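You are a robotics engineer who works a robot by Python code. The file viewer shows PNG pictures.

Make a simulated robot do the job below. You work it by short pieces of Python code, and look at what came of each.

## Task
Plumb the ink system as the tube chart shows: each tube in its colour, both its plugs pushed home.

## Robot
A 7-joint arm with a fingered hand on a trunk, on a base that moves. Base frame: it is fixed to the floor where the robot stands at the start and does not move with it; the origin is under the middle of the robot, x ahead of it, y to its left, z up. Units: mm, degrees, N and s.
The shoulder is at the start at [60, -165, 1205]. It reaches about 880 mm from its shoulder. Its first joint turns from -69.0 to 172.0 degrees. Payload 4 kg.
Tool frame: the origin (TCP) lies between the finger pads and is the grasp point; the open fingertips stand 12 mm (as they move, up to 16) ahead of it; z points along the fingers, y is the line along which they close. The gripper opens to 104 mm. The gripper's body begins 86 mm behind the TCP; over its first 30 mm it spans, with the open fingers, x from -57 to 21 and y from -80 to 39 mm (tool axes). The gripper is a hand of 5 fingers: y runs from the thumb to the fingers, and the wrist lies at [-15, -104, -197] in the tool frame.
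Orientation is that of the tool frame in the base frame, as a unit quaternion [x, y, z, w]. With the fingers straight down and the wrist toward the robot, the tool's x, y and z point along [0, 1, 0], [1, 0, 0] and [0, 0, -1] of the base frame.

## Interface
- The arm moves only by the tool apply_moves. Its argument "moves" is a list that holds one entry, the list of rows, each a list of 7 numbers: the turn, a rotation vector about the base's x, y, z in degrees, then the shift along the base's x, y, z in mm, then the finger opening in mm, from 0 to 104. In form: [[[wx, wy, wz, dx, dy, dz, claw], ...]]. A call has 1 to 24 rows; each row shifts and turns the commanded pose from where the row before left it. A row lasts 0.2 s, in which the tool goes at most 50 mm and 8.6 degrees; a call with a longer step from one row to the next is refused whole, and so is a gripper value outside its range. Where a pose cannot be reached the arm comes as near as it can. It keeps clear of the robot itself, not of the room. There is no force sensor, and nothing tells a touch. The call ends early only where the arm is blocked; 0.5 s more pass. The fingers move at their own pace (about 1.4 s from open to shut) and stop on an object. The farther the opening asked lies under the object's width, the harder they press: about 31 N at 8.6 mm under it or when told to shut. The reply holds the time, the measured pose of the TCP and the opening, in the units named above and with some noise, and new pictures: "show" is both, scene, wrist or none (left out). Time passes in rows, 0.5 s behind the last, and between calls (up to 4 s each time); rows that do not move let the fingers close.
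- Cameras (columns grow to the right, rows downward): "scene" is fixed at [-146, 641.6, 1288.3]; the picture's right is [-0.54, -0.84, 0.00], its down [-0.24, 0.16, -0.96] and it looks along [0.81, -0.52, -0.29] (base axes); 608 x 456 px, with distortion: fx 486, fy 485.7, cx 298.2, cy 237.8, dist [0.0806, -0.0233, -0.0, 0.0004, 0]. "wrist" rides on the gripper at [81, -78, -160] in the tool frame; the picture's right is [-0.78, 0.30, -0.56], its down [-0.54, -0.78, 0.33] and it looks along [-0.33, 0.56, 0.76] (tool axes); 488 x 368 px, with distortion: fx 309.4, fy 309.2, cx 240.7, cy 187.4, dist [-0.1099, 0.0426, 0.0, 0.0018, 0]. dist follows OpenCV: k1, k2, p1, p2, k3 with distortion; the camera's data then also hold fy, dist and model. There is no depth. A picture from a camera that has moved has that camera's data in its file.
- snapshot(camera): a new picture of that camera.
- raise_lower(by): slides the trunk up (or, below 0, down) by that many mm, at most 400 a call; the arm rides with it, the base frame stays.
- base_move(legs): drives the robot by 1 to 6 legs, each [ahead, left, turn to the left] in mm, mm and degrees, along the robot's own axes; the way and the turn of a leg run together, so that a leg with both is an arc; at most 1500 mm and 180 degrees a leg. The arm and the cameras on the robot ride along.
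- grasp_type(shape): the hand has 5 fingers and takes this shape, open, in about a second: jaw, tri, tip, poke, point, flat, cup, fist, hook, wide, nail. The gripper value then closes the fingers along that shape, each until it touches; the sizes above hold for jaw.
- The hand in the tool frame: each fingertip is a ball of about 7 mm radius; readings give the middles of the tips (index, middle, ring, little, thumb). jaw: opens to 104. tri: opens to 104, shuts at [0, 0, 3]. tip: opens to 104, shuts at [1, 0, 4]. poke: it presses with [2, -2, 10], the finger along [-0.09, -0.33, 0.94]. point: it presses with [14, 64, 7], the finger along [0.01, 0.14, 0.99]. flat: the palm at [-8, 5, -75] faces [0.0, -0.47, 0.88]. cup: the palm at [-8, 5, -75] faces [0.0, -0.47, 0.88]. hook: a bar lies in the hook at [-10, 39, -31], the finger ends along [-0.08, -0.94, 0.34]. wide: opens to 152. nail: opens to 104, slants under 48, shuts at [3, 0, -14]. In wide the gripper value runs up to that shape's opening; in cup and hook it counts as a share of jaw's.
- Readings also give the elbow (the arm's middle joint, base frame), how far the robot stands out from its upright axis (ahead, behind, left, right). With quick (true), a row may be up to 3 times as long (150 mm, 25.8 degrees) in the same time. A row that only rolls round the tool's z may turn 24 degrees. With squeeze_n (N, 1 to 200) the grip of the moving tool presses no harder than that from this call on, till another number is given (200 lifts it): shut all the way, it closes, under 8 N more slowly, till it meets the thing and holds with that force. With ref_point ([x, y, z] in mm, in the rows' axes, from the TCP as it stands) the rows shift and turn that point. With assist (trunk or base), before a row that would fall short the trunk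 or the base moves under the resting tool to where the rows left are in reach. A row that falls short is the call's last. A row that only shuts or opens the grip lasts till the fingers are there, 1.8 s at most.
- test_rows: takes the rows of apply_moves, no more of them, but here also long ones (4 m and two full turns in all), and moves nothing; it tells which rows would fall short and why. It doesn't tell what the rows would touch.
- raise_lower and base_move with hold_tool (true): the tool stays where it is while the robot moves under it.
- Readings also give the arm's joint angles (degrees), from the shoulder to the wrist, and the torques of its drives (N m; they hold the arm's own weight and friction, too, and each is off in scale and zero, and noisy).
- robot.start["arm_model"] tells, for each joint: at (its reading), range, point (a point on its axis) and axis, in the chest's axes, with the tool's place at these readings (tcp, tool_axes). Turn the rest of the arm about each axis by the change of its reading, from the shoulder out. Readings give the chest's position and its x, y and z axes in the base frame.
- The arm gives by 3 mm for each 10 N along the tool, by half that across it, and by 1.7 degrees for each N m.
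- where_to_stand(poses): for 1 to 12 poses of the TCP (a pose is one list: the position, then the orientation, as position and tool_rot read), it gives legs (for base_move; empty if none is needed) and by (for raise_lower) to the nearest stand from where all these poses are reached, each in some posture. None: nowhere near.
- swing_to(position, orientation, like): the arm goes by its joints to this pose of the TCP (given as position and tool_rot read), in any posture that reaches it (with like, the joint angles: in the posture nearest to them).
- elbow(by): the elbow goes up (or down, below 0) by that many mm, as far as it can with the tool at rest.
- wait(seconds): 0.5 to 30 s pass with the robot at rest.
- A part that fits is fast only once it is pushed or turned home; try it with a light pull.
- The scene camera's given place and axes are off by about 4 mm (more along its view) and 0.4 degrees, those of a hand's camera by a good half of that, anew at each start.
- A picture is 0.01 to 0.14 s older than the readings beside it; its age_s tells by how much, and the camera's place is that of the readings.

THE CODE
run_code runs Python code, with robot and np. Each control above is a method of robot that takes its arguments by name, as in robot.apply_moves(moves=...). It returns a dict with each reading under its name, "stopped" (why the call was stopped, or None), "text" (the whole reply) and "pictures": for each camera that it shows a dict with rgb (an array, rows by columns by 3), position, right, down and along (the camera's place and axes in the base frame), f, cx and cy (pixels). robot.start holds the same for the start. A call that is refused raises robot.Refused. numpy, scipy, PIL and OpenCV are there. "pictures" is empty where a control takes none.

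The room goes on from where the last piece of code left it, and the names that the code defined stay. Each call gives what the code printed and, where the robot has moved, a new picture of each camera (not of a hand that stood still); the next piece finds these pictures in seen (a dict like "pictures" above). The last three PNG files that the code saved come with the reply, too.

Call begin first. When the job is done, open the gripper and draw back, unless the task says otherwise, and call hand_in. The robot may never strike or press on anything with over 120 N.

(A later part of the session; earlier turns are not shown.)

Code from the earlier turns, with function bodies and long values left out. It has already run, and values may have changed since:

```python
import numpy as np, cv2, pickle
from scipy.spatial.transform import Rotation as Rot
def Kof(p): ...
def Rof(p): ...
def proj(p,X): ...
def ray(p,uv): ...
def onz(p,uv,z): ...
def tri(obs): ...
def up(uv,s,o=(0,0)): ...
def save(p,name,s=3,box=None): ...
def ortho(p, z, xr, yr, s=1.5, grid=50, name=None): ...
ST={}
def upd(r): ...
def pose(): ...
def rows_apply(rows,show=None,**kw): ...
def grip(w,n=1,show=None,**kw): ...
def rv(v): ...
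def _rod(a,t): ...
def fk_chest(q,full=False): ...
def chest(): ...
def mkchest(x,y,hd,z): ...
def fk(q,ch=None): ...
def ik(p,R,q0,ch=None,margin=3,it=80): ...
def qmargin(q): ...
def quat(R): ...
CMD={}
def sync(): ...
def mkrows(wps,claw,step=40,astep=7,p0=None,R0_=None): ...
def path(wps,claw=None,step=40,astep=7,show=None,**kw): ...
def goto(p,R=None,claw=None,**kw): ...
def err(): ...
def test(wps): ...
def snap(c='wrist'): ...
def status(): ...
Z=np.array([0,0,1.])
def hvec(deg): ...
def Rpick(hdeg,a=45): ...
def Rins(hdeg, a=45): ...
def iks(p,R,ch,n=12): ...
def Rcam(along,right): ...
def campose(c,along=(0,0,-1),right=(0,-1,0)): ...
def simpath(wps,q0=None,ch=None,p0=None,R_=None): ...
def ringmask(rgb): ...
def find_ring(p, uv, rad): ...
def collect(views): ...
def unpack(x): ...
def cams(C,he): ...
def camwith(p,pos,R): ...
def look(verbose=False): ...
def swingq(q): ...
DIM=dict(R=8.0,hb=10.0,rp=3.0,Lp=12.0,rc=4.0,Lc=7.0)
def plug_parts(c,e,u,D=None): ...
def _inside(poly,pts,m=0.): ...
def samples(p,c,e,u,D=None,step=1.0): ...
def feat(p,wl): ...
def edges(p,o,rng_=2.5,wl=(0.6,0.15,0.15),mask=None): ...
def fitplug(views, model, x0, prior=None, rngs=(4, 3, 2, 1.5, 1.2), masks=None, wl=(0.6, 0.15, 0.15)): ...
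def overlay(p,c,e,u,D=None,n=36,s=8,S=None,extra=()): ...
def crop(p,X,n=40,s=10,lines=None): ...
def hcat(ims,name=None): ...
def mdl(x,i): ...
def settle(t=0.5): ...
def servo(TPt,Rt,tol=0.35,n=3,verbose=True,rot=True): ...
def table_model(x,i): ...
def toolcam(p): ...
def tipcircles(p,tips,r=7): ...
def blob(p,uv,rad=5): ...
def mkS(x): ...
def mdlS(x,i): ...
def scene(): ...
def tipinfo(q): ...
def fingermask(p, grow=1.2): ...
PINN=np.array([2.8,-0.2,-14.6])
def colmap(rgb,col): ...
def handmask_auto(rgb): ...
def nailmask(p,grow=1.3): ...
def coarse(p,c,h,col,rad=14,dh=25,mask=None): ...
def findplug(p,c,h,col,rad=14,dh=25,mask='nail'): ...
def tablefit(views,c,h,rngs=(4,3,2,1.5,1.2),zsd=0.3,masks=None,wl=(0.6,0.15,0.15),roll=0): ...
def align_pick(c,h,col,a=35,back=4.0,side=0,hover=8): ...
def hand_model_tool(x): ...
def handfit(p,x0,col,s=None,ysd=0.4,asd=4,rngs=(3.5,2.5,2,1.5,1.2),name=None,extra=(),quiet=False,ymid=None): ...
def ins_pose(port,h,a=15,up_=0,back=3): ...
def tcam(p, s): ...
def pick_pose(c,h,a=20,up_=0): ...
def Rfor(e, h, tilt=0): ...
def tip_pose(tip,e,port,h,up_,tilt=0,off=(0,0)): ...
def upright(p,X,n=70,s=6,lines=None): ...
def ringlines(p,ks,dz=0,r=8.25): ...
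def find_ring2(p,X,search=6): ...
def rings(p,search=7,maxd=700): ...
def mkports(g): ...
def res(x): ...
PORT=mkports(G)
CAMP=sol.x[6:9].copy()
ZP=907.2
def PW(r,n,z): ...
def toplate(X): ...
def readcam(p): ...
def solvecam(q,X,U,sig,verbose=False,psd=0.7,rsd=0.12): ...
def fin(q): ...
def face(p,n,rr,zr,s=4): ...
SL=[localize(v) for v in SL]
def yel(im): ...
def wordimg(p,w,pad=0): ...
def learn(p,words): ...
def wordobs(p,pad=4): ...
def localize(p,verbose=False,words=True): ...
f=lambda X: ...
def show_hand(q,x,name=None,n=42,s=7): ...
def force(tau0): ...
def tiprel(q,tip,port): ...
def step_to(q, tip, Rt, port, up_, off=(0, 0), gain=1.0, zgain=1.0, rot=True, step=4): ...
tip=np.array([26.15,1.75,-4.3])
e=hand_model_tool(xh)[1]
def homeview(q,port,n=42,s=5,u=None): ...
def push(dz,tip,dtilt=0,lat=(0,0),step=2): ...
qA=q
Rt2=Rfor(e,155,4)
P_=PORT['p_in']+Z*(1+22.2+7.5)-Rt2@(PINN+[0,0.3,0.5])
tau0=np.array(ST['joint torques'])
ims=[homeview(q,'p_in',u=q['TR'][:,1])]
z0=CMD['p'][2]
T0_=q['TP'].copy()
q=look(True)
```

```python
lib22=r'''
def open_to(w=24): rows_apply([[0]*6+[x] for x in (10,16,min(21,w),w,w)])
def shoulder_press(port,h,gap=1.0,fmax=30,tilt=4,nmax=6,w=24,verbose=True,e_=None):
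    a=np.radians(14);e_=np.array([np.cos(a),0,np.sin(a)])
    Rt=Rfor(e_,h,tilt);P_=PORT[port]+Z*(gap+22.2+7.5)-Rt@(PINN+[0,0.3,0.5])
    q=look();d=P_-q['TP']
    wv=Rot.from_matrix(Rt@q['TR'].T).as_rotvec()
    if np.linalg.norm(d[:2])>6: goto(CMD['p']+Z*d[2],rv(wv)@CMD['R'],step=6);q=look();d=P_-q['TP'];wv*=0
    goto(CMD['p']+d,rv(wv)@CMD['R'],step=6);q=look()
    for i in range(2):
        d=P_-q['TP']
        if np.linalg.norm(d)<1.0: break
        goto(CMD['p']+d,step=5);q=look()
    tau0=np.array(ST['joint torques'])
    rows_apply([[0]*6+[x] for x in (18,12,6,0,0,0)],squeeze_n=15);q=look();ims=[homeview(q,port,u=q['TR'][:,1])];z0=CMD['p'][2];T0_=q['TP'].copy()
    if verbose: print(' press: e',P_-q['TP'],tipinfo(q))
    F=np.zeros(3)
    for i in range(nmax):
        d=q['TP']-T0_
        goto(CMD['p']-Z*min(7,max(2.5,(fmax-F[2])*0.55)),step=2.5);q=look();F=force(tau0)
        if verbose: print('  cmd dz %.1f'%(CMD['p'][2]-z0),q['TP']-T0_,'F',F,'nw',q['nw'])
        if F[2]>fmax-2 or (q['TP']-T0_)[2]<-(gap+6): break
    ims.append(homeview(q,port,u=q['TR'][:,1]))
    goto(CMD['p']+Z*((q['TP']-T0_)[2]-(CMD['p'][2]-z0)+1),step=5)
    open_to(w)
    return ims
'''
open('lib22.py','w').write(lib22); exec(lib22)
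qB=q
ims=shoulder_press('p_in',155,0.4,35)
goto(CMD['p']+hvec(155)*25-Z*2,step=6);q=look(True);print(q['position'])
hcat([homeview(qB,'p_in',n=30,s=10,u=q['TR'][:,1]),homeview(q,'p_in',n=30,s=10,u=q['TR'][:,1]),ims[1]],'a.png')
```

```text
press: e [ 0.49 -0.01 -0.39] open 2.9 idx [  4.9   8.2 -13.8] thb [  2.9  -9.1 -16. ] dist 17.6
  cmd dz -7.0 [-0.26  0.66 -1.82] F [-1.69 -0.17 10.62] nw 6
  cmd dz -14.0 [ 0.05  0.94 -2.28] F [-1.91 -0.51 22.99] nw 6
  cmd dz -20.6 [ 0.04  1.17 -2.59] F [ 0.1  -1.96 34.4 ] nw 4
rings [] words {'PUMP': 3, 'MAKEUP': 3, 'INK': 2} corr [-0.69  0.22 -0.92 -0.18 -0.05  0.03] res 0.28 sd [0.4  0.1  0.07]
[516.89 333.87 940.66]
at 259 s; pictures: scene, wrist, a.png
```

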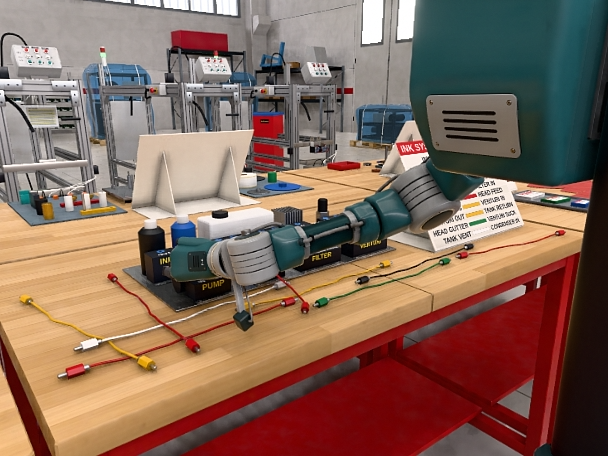

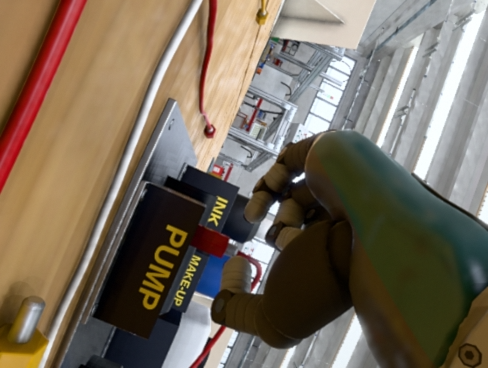

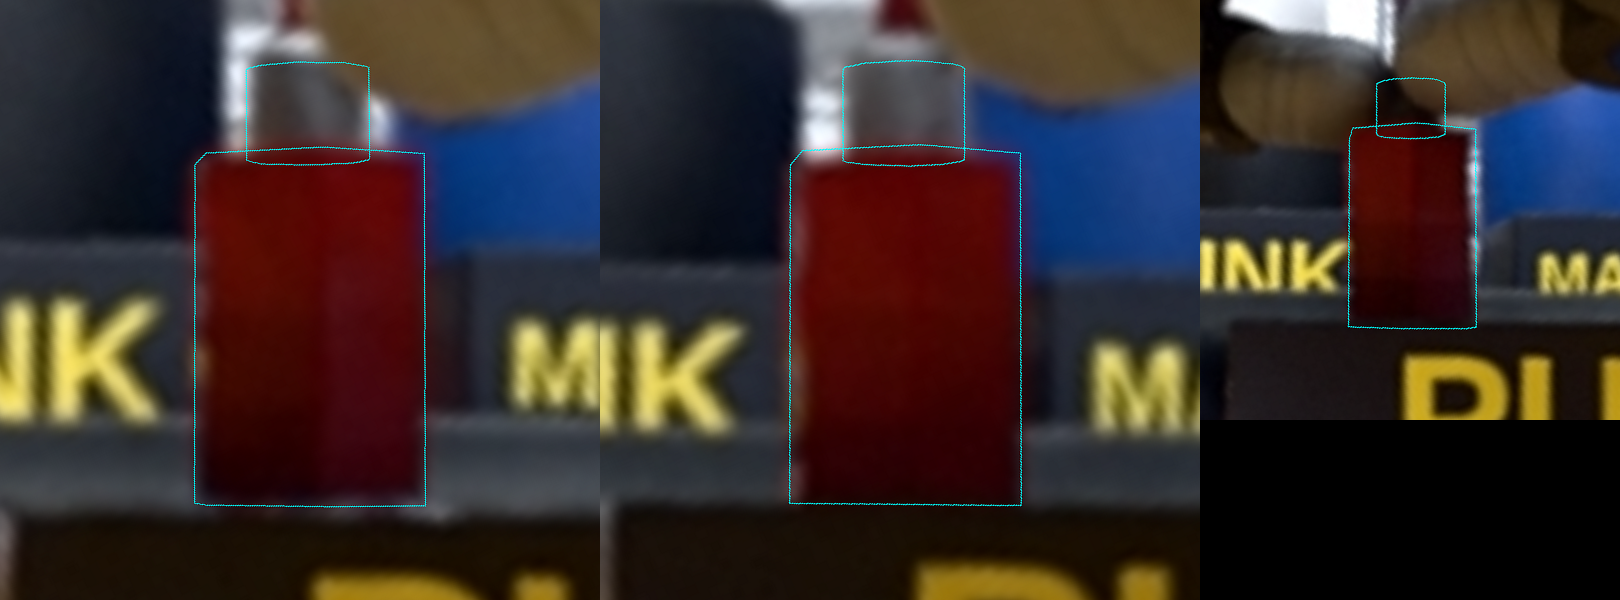

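```python
goto(CMD['p']+hvec(155)*35+Z*50,step=15); goto(CMD['p']+Z*90,step=25)
wp=[(np.array([630,330,1100.]),Rpick(110,20))]
print(simpath(wp),test(wp)); path(wp,step=25,astep=6); status()
p=look(True); save(p,'a.png',3); save(scene(),'b.png',4,(0,180,420,400))
```

```text
(True, array([ 32., -10., -38., 102.,  14., -91.,  34.]), 13) every row is in reach
fingertips at the last pose, as now bent (base frame): [[649.0, 334.0, 1115.0], [634.0, 307.0, 1143.0], [638.0, 288.0, 1145.0], [641.0, 276.0, 1147.0], [612.0, 321.0, 1117.0]]
pos [630.1, 331.8, 1104.1] err [0.1 1.8 4.1] [ 0.29 -0.13  0.23] q [47.5, 4.5, -55.8, 102.5, 29.5, -82.7, 55.2] open 23.8 base [137.0, 129.1, 0.3] chest [141.9, 127.4, 1354.4]
at 266 s; pictures: scene, wrist, a.png, b.png
```

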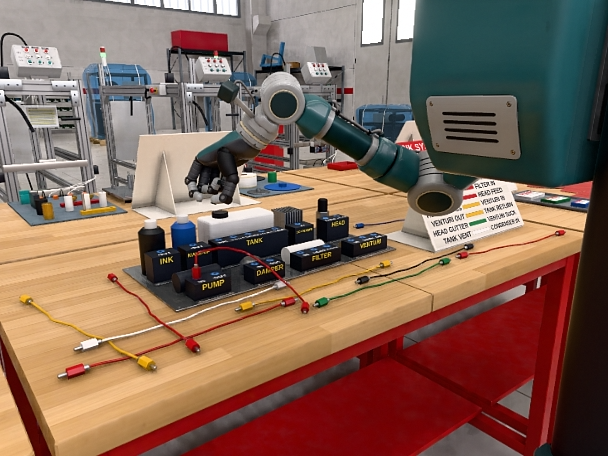

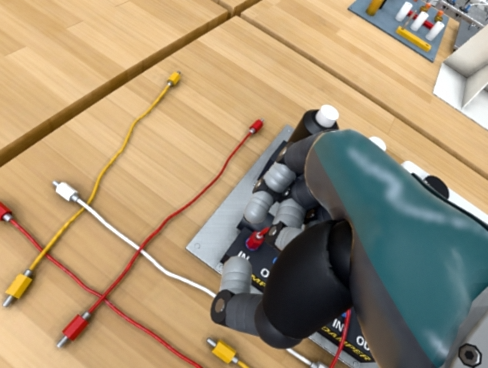

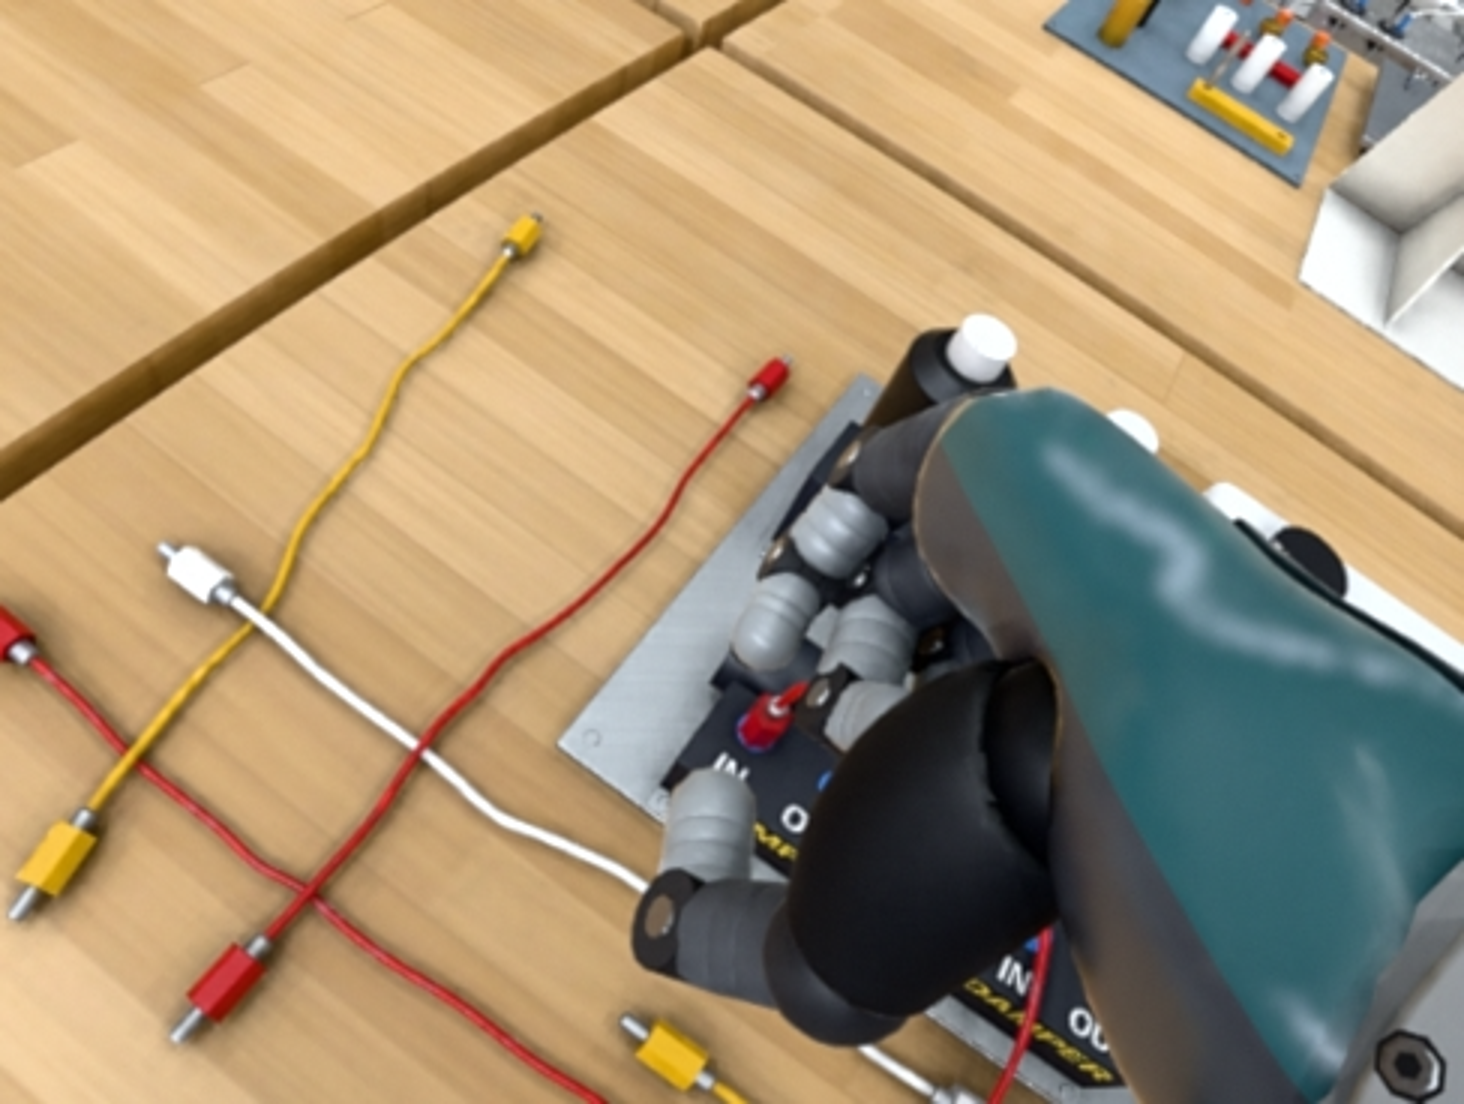

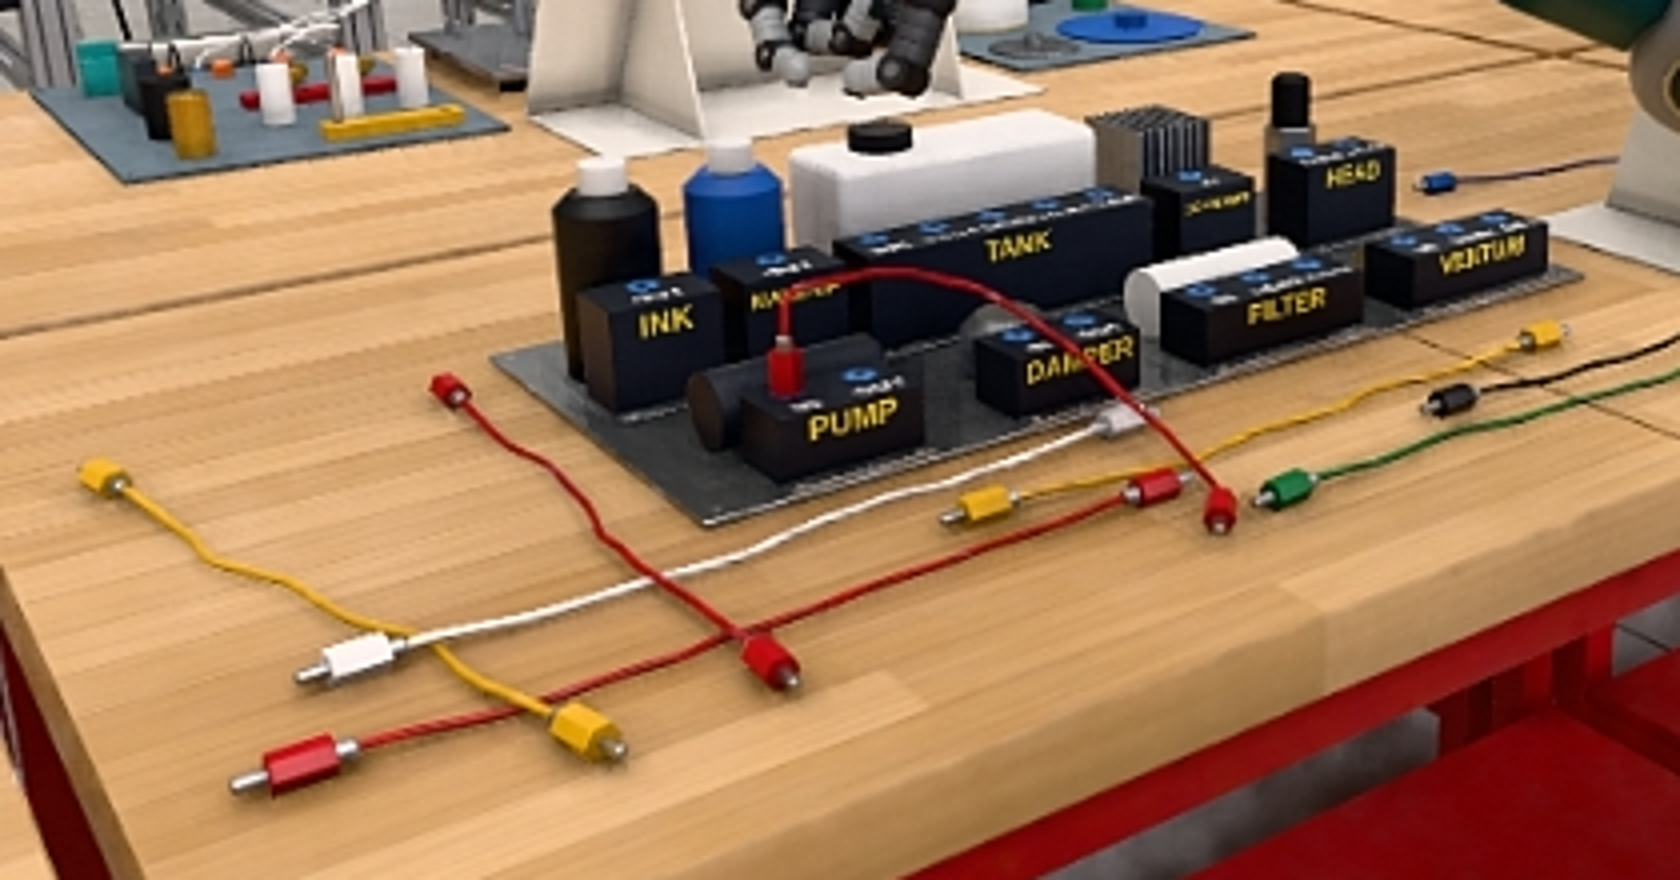

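```python
lib23=r'''
def simpath(wps,q0=None,ch=None,p0=None,R_=None):
    q=np.array(ST['joint angles'] if q0 is None else q0,float);p=CMD['p'].copy() if p0 is None else np.array(p0,float);R=CMD['R'].copy() if R_ is None else R_
    mm=99;okall=True;ez=9999
    for r in mkrows(wps,0,40,7,p,R):
        p=p+np.array(r[3:6]);R=rv(np.radians(r[:3]))@R
        q,ok=ik(p,R,q,ch);okall&=ok;mm=min(mm,qmargin(q));ez=min(ez,fk(q,ch)[2][3][2])
    return okall,q.round(),round(mm),'elbow z',round(ez)
def test(wps):
    rows=mkrows(wps,ST['claw'],1000,170)
    return robot.test_rows(moves=[[[float(x) for x in r] for r in rows]])['text'].split('\n')[0]
def pick_pose(c,h,a=20,up_=0,back=0):
    R=Rpick(h,a);return np.array([c[0],c[1],ZP+up_])-hvec(h)*back-R@PINN,R
def turn_path(P1,h0,h1,a0,a1,P0=None):
    # waypoints that turn the heading the stated way round
    P0=CMD['p'] if P0 is None else P0;n=max(1,int(np.ceil(abs(h1-h0)/45)))
    return [(P0+(np.array(P1,float)-P0)*k/n,Rpick(h0+(h1-h0)*k/n,a0+(a1-a0)*k/n)) for k in range(1,n+1)]
def go(wps,**kw):
    t=test(wps)
    if 'every row' not in t: print(simpath(wps)); raise RuntimeError(t)
    return path(wps,**kw)
def basemove(legs,**kw):
    r=upd(robot.base_move(legs=legs,**kw));sync();status()
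    if r['stopped']: print('STOPPED',r['stopped'])
'''
open('lib23.py','w').write(lib23); exec(lib23)
ZP=907.2
c1,h1,i1=findplug(p,onz(p,up((228,990),3),ZP),185,'red',mask=None);cW,hW,i2=findplug(p,onz(p,up((198,572),3),ZP),95,'white',mask=None)
hcat([i1['im'],i2['im']],'a.png')
r=upd(robot.elbow(by=80));print(r['elbow'],r['joint angles'])
basemove([[0,190,0]])
wp=turn_path(pick_pose(c1,h1,20,60)[0],110,h1,20,20)
print(simpath(wp),test(wp))
```

```text
plug [527.02 409.22 907.2  184.32   0.01   5.45] coarse [527.43 408.94] 180 score 0.69 n 93 med 0.06 rings 0
 plug [620.96 544.06 907.2   96.87  -0.    -0.45] coarse [621.3  543.86] 98 score 0.82 n 61 med 0.10 rings 0
[504.5, -90.0, 1215.5] [64.8, 12.5, -74.8, 102.6, 40.7, -71.2, 72.0]
pos [630.8, 517.3, 1103.1] err [0. 0. 0.] [0. 0. 0.] q [64.7, 12.4, -74.7, 102.5, 40.7, -71.2, 71.9] open 23.8 base [135.8, 318.0, 0.3] chest [142.0, 313.8, 1354.8]
(True, array([ 57.,  24., -84.,  90.,  98., -60., -34.]), 38, 'elbow z', 1184) every row is in reach
at 270 s; pictures: scene, wrist, a.png
```

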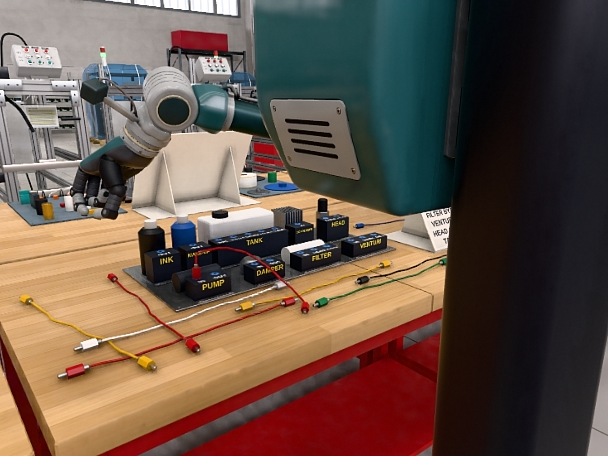

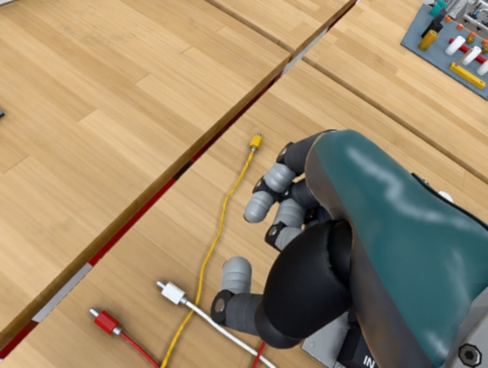

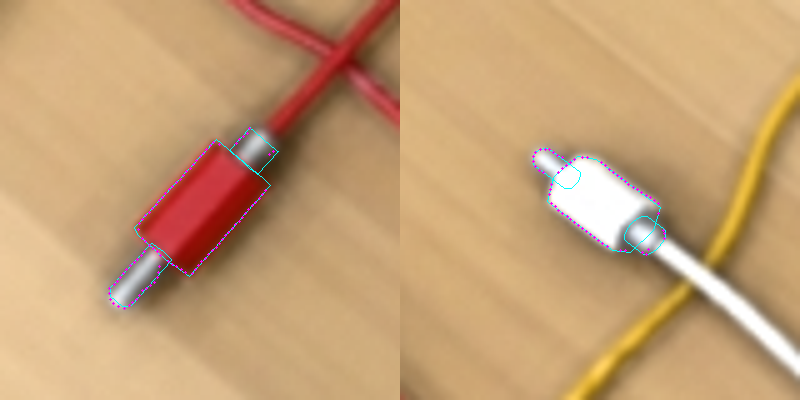

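```python
DIM['Lc']=6.9
lib24=r'''
PINN=np.array([2.8,0.2,-14.6])
def pick(c,h,col,a=22,back=3.5,side=1.0,sq=12,lift=25,pre=1.5,w=27):
    if ST['claw']!=w: grip(w,3)
    c,h,TPt,base,Rc,ims=align_pick(c,h,col,a,back,side)
    tau0=np.array(ST['joint torques'])
    goto(base-Z*pre,Rc,step=4);p0=look();d=TPt-p0['TP'];F=force(tau0);print(' down: e',d,'F',F)
    if F[2]<2.0 and d[2]<-0.3 or F[2]<0.5:
        goto(CMD['p']-Z*1.5,step=4);p0=look();d=TPt-p0['TP'];F=force(tau0);print(' down: e',d,'F',F)
    ims.append(crop(p0,(245,240),40,5)[0])
    rows_apply([[0]*6+[x] for x in (20,14,8,0,0,0,0)],squeeze_n=sq);p1=look();print(' shut:',tipinfo(p1))
    goto(CMD['p']+Z*lift,step=5);p2=look();print(' lifted:',tipinfo(p2))
    x,info=hand(p2,col);ims.append(info['ims'][0].resize((400,400)));hcat(ims,'pick.png')
    return x,info,h
def hand(p,col,x0=None):
    best=None
    starts=[x0] if x0 is not None else [[5.3,0.3,-10,15,y,3] for y in (-4,3)]+[[4,0.3,-10,15,0,3]]
    for s_ in starts:
        x,info=handfit(p,list(s_),col,asd=6,ysd=0.6,quiet=True);sc=info['cost']-0.6*info['n']
        if best is None or sc<best[0]: best=(sc,x,info)
    _,x,info=best
    print(' hand: c',info['c'],'ang',x[3:],'tip',info['tip'],'n',info['n'],'med %.2f cost %.0f'%(info['med'],info['cost']))
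    return x,info
def release(dz=0,w=27,up_=40):
    goto(CMD['p']-Z*dz,step=6);rows_apply([[0]*6+[x] for x in (10,16,22,w,w)]);goto(CMD['p']+Z*up_,step=10)
'''
open('lib24.py','w').write(lib24); exec(lib24)
go(wp,claw=27,step=30); go([pick_pose(c1,h1,22,16,3.5)],step=15)
xh,ih,h1=pick(c1,h1,'red')
```

```text
plug [527.59 408.93 906.54 184.07  -0.01   1.57] coarse [528.1  408.28] 183.3209673402466 score 0.58 n 155 med 0.09 rings 0
 plug [527.21 409.63 907.19 183.96  -0.05   0.21] coarse [527.36 409.52] 184.06605064069066 score 0.60 n 141 med 0.13 rings 0
 down: e [-0.52  0.07 -1.49] F [-0.93 -1.21  8.47]
 shut: open 13.4 idx [  4.1  13.  -14.8] thb [  3.5 -12.7 -17.6] dist 25.9
 lifted: open 12.1 idx [  2.8  12.5 -14. ] thb [  3.3 -13.  -15.8] dist 25.6
 hand: c [  6.34  -0.41 -11.4 ] ang [24.07 -0.36  0.91] tip [27.02 -0.55 -2.17] n 106 med 0.08 cost 15
at 279 s; pictures: scene, wrist, pick.png
```

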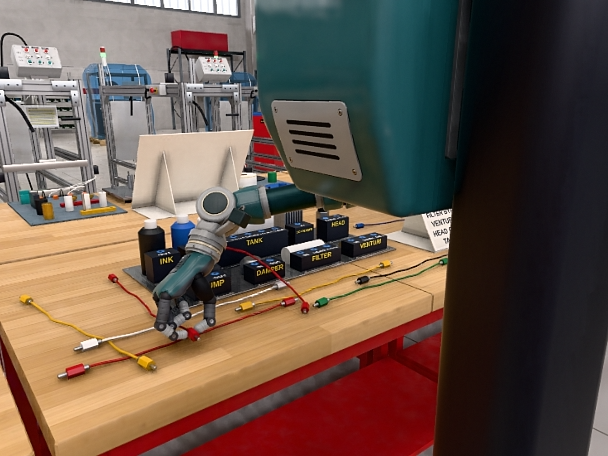

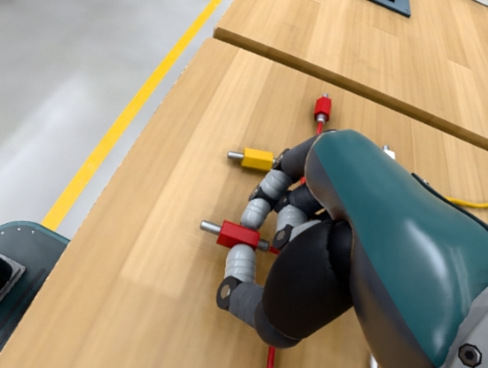

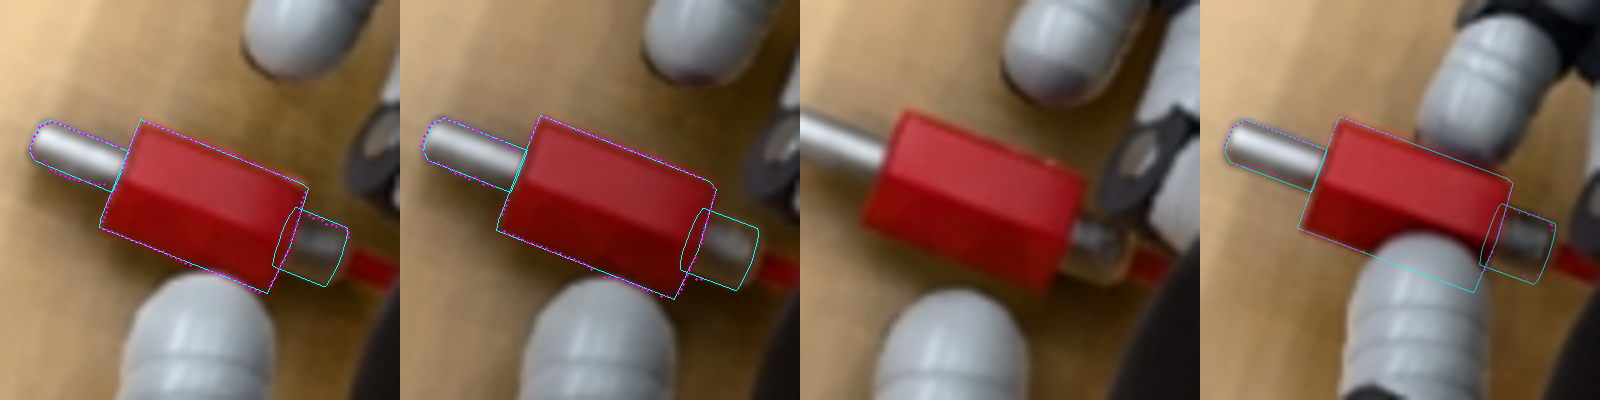

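```python
wp=[(CMD['p']+[20,10,60],CMD['R']),pick_pose([640,470],175,24,90),pick_pose([712,490],165,24,40)]
print(simpath(wp)); go(wp,step=15,astep=4)
p=look(); xh,ih=hand(p,'red')
goto(CMD['p']-Z*((p['TP']+p['TR']@ih['c'])[2]-ZP-2),step=6); release(0,27,60)
save(scene(),'b.png',4,(0,180,420,400)); ih['ims'][0].save('a.png')
```

```text
(True, array([ 65., -15., -72.,  10., 108., -68., -59.]), 8, 'elbow z', 1175)
 hand: c [  6.67  -0.04 -10.75] ang [19.93 -0.3   0.55] tip [27.96 -0.15 -3.04] n 136 med 0.09 cost 20
at 288 s; pictures: scene, wrist, b.png, a.png
```

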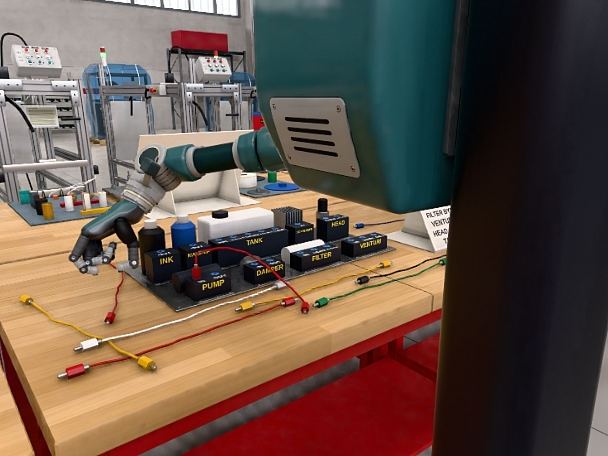

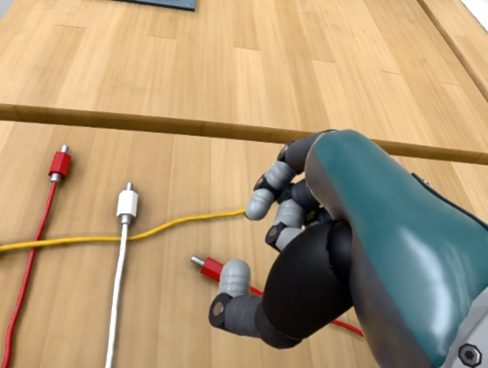

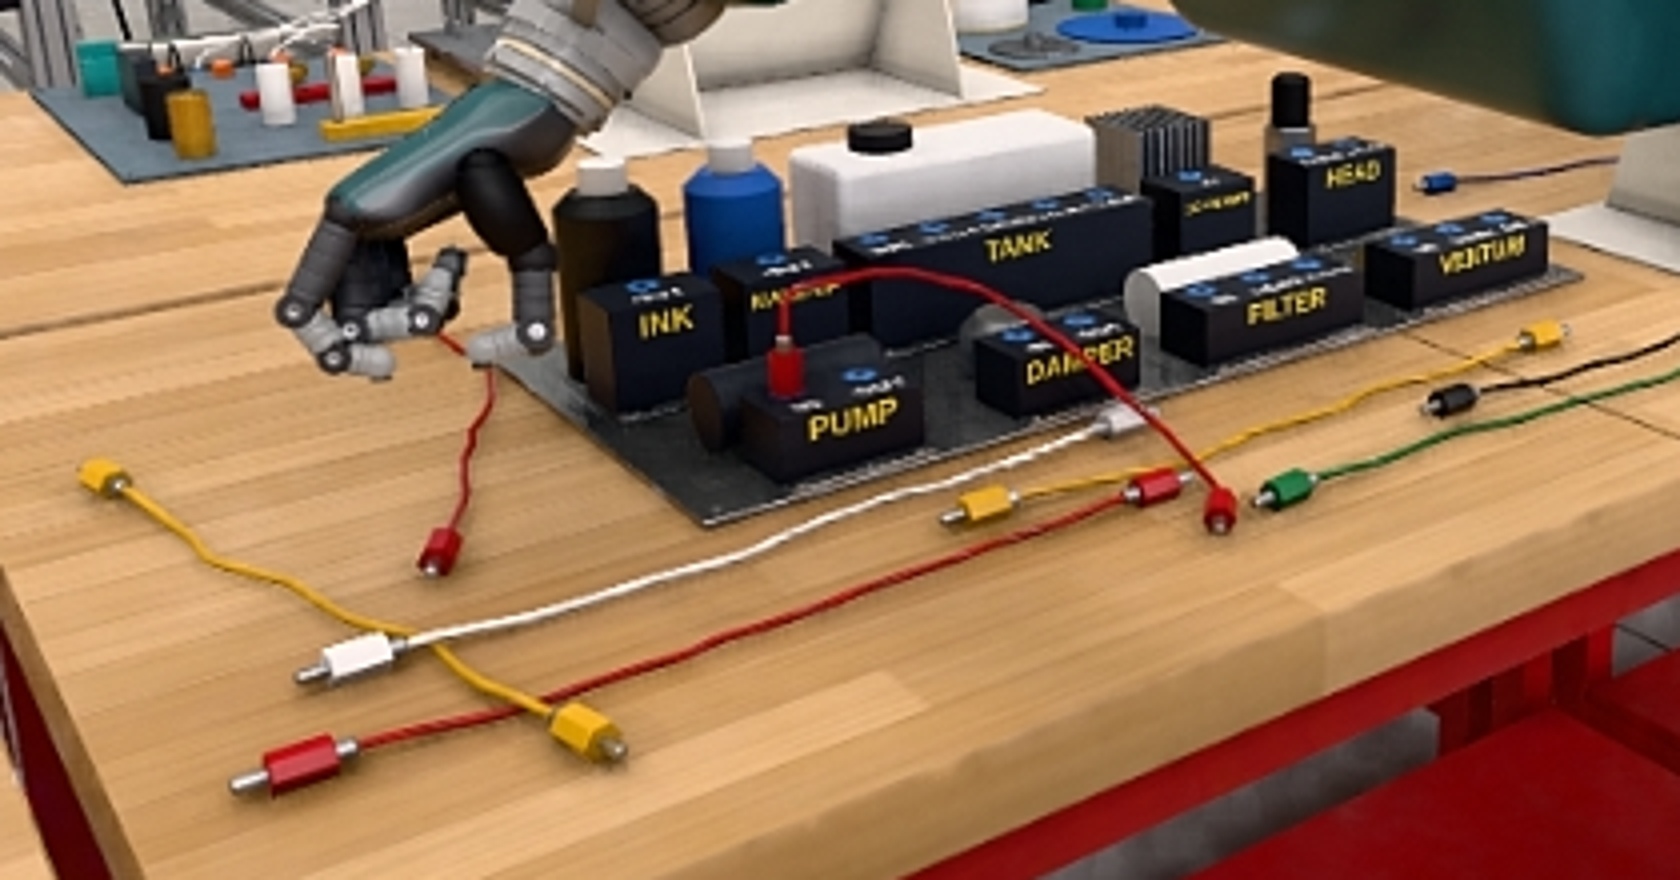

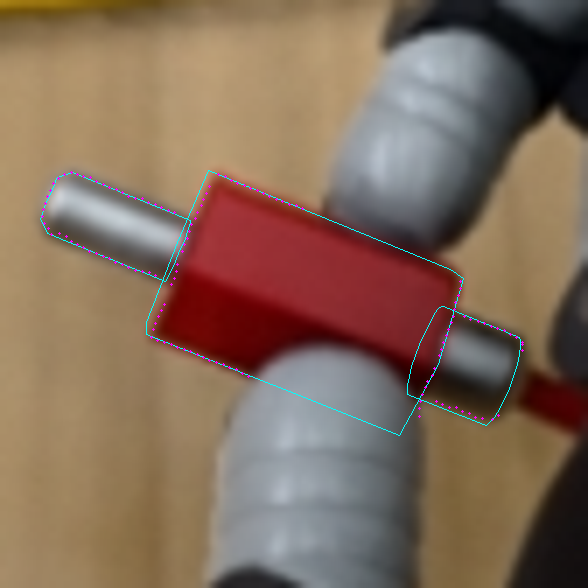

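```python
go(turn_path(pick_pose(cW,hW,25,60,3.5)[0],165,hW,24,25),step=30); go([pick_pose(cW,hW,25,16,3.5)],step=15)
xh,ih,hW=pick(cW,hW,'white',a=25)
```

```text
plug [621.69 543.16 907.21  96.65   0.01  -2.77] coarse [621.63 542.8 ] 95.86976564939006 score 0.69 n 116 med 0.10 rings 0
 plug [620.4  542.82 907.15  96.71   0.     0.71] coarse [620.54 542.64] 96.65338570330982 score 0.76 n 163 med 0.14 rings 0
 down: e [-0.62  0.55 -1.02] F [-0.68 -0.81  3.36]
 shut: open 12.7 idx [  3.   12.2 -14.2] thb [  2.7 -13.4 -17.7] dist 25.8
 lifted: open 11.3 idx [  3.2  12.1 -13.7] thb [  3.3 -11.8 -15.6] dist 24.0
 hand: c [ 6.23  0.62 -9.49] ang [17.98  1.27  0.47] tip [27.77  1.12 -2.51] n 107 med 0.07 cost 17
at 298 s; pictures: scene, wrist, pick.png
```

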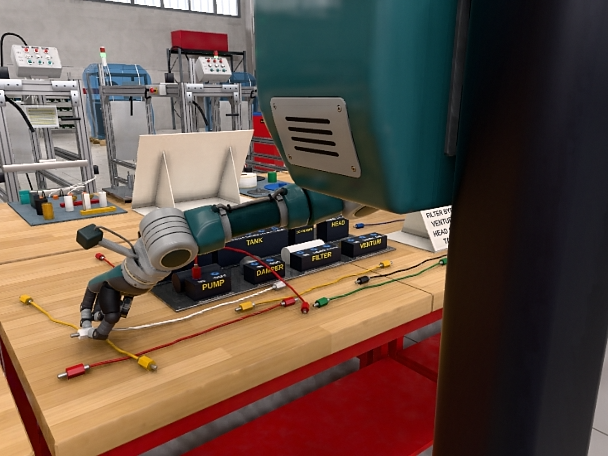

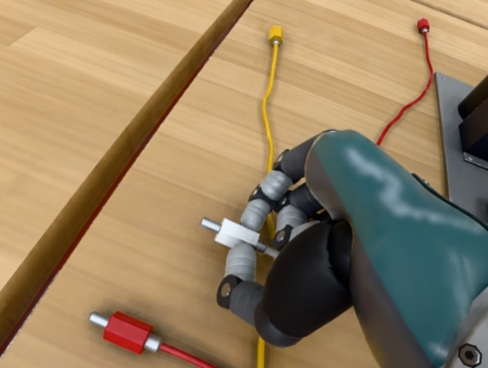

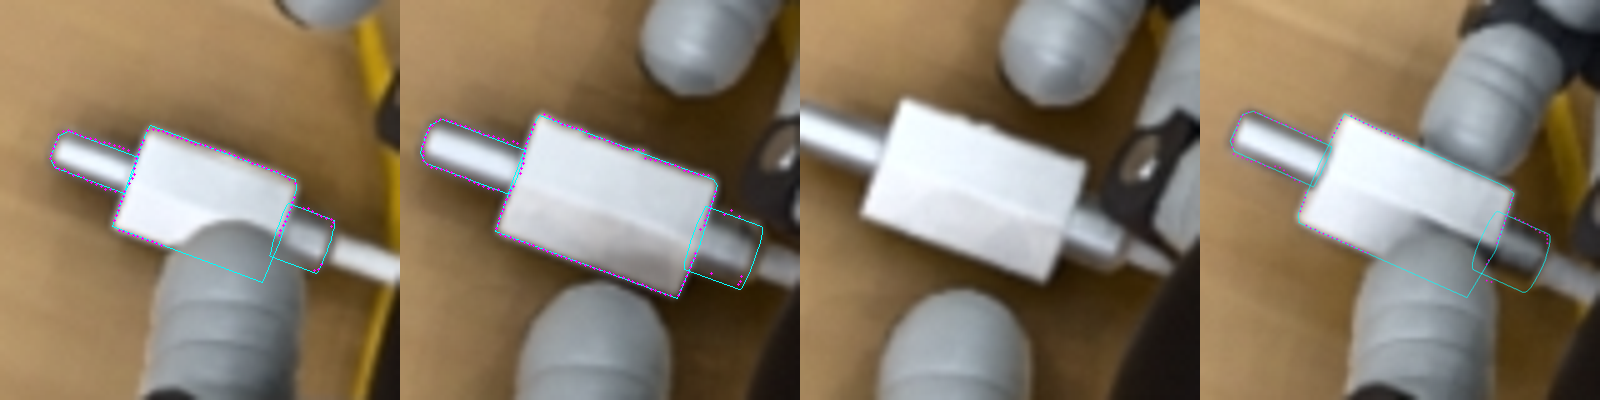

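```python
go([(CMD['p']+[-10,0,70],CMD['R'])],step=15)
r=upd(robot.elbow(by=90));print(r['elbow'],r['joint angles'])
wp=[(np.array([570,530,1150.]),Rpick(120,30)),(np.array([520,500,1250.]),Rins(165,85)),(np.array([490,450,1305.]),Rins(175,62))]
print(simpath(wp)); go(wp,step=15,astep=3.5); settle(2); status()
p=look(); print(tipinfo(p)); xh,ih=hand(p,'white',xh); ih['ims'][0].save('a.png')
```

```text
[524.5, 131.1, 1267.3] [76.7, 6.0, -110.0, 97.0, 26.4, -56.0, 120.1]
(True, array([ 138.,   20., -103.,  130.,   84.,  -42.,   30.]), 14, 'elbow z', 1280)
pos [488.9, 447.2, 1332.7] err [-1.1 -2.8 27.7] [ 0.33 -0.06 -0.12] q [133.4, 22.4, -94.2, 128.1, 88.0, -50.4, 24.8] open 10.4 base [135.7, 318.3, 0.3] chest [141.2, 312.5, 1355.2]
open 10.4 idx [  4.1  11.3 -13.7] thb [  5.  -12.  -14.6] dist 23.3
 hand: c [  7.33   0.12 -10.16] ang [ 6.06  3.41 -0.76] tip [29.81  1.47 -7.77] n 113 med 0.11 cost 28
at 311 s; pictures: scene, wrist, a.png
```

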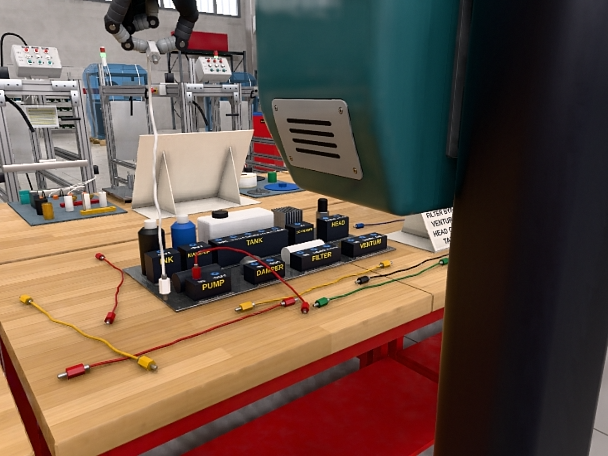

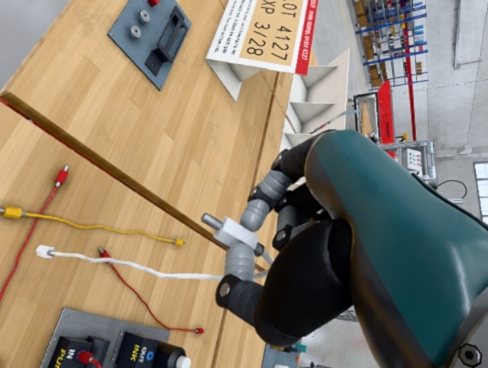

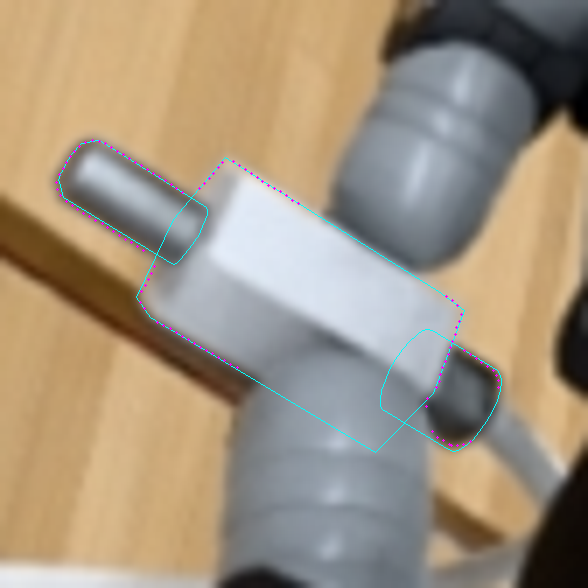

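```python
sync(); grip(0,3,squeeze_n=18)
basemove([[20,-290,0]]); settle(3)
p=look(); print(tipinfo(p)); xh,ih=hand(p,'white',xh); ih['ims'][0].save('a.png')
```

```text
pos [508.8, 154.1, 1333.8] err [0. 0. 0.] [0. 0. 0.] q [133.4, 22.5, -94.2, 128.1, 88.0, -50.4, 24.9] open 10.3 base [157.1, 21.6, -0.3] chest [160.8, 20.8, 1354.8]
open 10.3 idx [  3.2  12.3 -14.5] thb [  3.3 -12.2 -14.6] dist 24.5
 hand: c [ 6.85  0.37 -9.63] ang [ 6.46  3.32 -0.96] tip [29.31  1.68 -7.09] n 96 med 0.09 cost 22
at 318 s; pictures: scene, wrist, a.png
```

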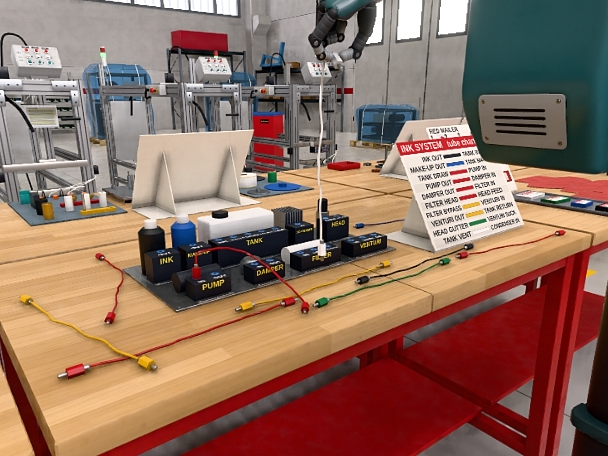

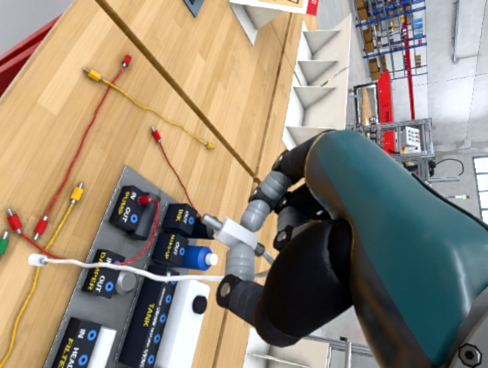

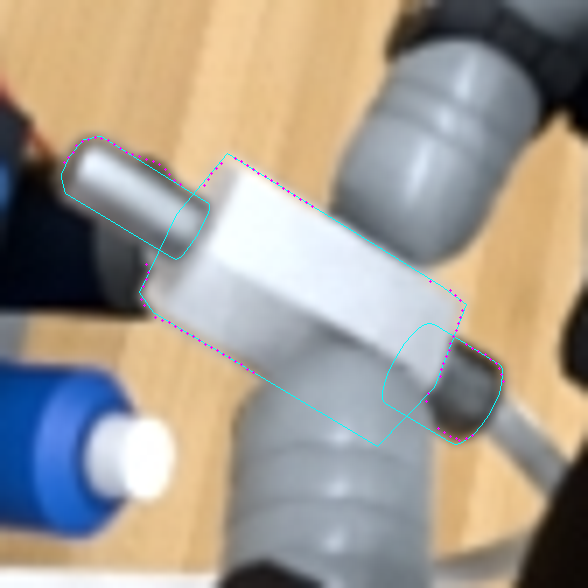

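```python
tip,e=ih['tip'],ih['e']
for wp in ([(np.array([545,40,1300.]),Rins(175,70)),(np.array([555,-70,1275.]),Rins(175,80)),(np.array([560,-70,1225.]),Rins(175,75)),(np.array([660,-20,1150.]),Rins(165,45)),(np.array([790,-5,1075.]),Rfor(e,160,12)),tip_pose(tip,e,'cond',160,55,4)],):
    for k in range(1,len(wp)+1): print(simpath(wp[:k]))
    print(test(wp))
for h_ in (160,165,170):
  for u_ in (55,0,-11.5):
    P_,R_=tip_pose(tip,e,'cond',h_,u_,4);print(h_,u_,'cam',toplate(P_+R_@CAMP),'wrist',toplate(P_+R_@np.array([-15,-104,-197])))
print(tri([(SL[3],up((188,160),3)),(SL[1],up((925,138),3))]))
ortho(SL[3],1003,(860,1000),(-160,280),3,20,'a.png');ortho(SL[4],965,(860,1000),(-200,100),4,20,'b.png')
```

```text
(True, array([125.,  46., -98., 131., 100., -50.,  -2.]), 13, 'elbow z', 1495)
(True, array([119.,  65., -99., 127., 117., -59., -28.]), 13, 'elbow z', 1430)
(True, array([ 114.,   67., -104.,  132.,  105.,  -51.,  -27.]), 12, 'elbow z', 1413)
(True, array([  96.,   50., -109.,  133.,   28.,  -50.,   19.]), 9, 'elbow z', 1374)
(True, array([  78.,   34., -110.,  106.,  -13.,  -55.,   25.]), 9, 'elbow z', 1286)
(True, array([  73.,   27., -108.,   79.,  -29.,  -41.,   34.]), 9, 'elbow z', 1256)
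every row is in reach
160 55 cam [ 363.68  -39.38 1001.8 ] wrist [ 374.81  -67.75 1104.32]
160 0 cam [363.68 -39.38 946.8 ] wrist [ 374.81  -67.75 1049.32]
160 -11.5 cam [363.68 -39.38 935.3 ] wrist [ 374.81  -67.75 1037.82]
165 55 cam [ 379.02  -38.22 1001.8 ] wrist [ 392.57  -65.51 1104.32]
165 0 cam [379.02 -38.22 946.8 ] wrist [ 392.57  -65.51 1049.32]
165 -11.5 cam [379.02 -38.22 935.3 ] wrist [ 392.57  -65.51 1037.82]
170 55 cam [ 394.19  -35.72 1001.8 ] wrist [ 410.08  -61.73 1104.32]
170 0 cam [394.19 -35.72 946.8 ] wrist [ 410.08  -61.73 1049.32]
170 -11.5 cam [394.19 -35.72 935.3 ] wrist [ 410.08  -61.73 1037.82]
(array([ 882.02,  224.05, 1001.39]), [0.9, 0.92])
at 322 s; pictures: scene, wrist, a.png, b.png
```

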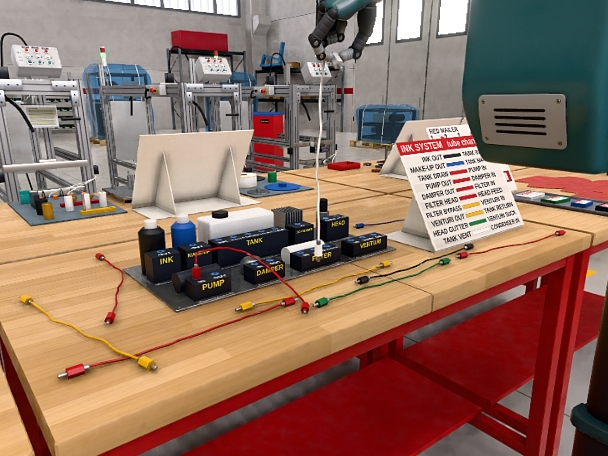

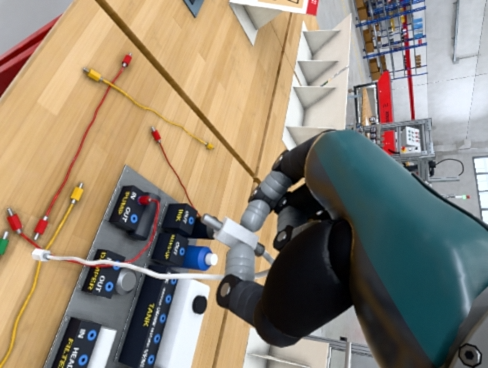

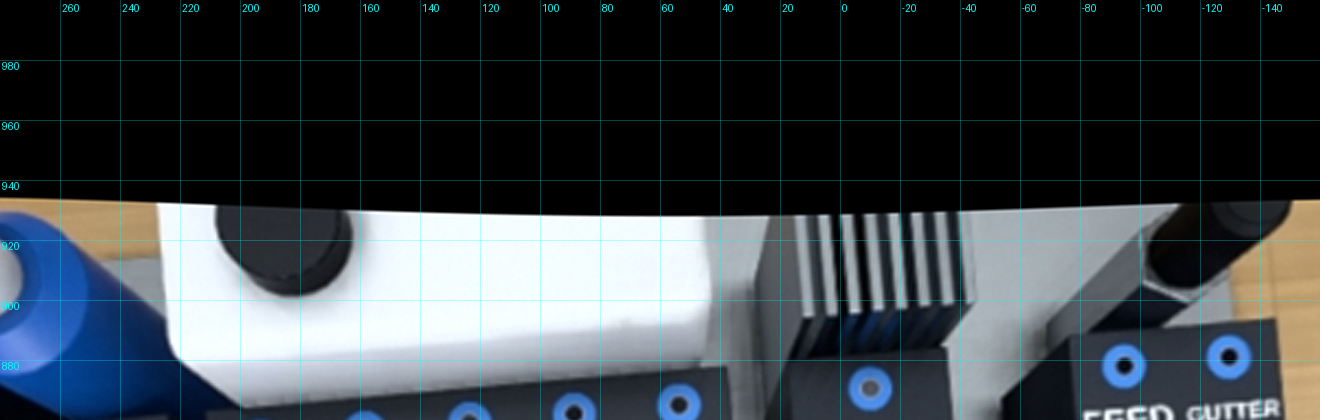

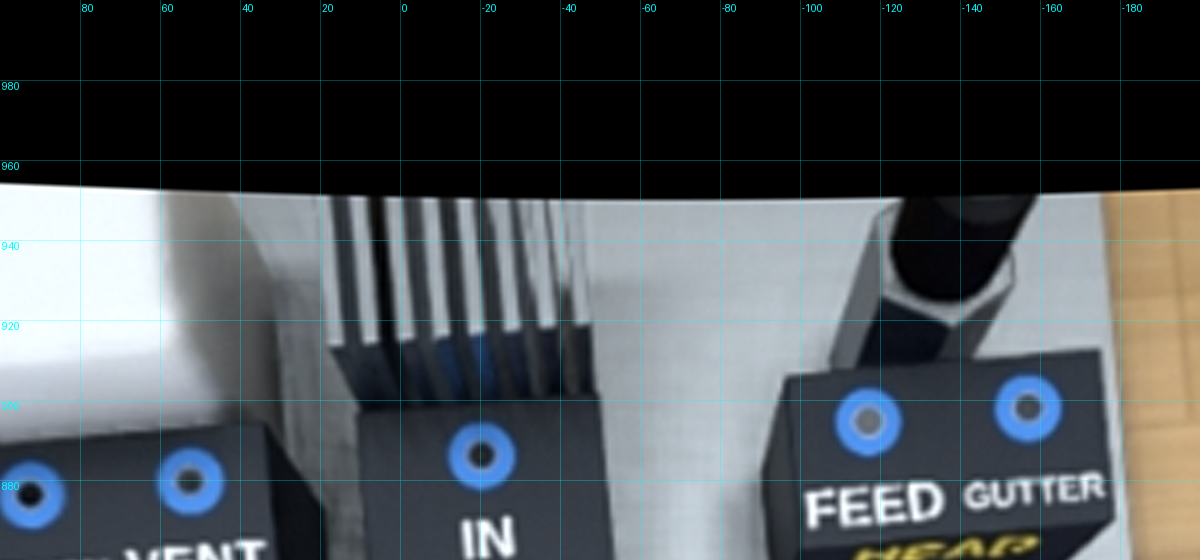

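```python
path(wp[:2],step=8,astep=2); settle(2); path(wp[2:3],step=8); s1=scene()
path(wp[3:5],step=12,astep=3); s2=scene(); p=look(True); print(tipinfo(p)); xh,ih=hand(p,'white',xh); status()
hcat([save(s1,'t.png',3,(230,40,480,340)),save(s2,'t.png',3,(230,40,480,340))],'a.png'); ih['ims'][0].save('b.png')
```

```text
rings ['t_mu', 't_draw', 't_ret', 't_vent', 'cond', 'h_feed', 'f_head'] words {} corr [-0.62 -2.73  0.23  0.01 -0.09 -0.03] res 0.1 sd [0.11 0.09 0.1 ]
open 9.6 idx [  3.2  12.3 -14.5] thb [  2.5 -11.8 -15.4] dist 24.1
 hand: c [ 6.26  0.45 -8.92] ang [10.53  2.81  1.65] tip [28.49  1.56 -4.78] n 111 med 0.08 cost 9
pos [793.8, -0.2, 1073.7] err [ 3.8  4.8 -1.3] [-0.2  -0.15 -0.03] q [76.8, 34.0, -108.7, 105.9, -13.1, -55.6, 23.2] open 9.6 base [157.1, 21.4, -0.3] chest [162.6, 20.7, 1353.4]
at 340 s; pictures: scene, wrist, t.png, a.png, b.png
```

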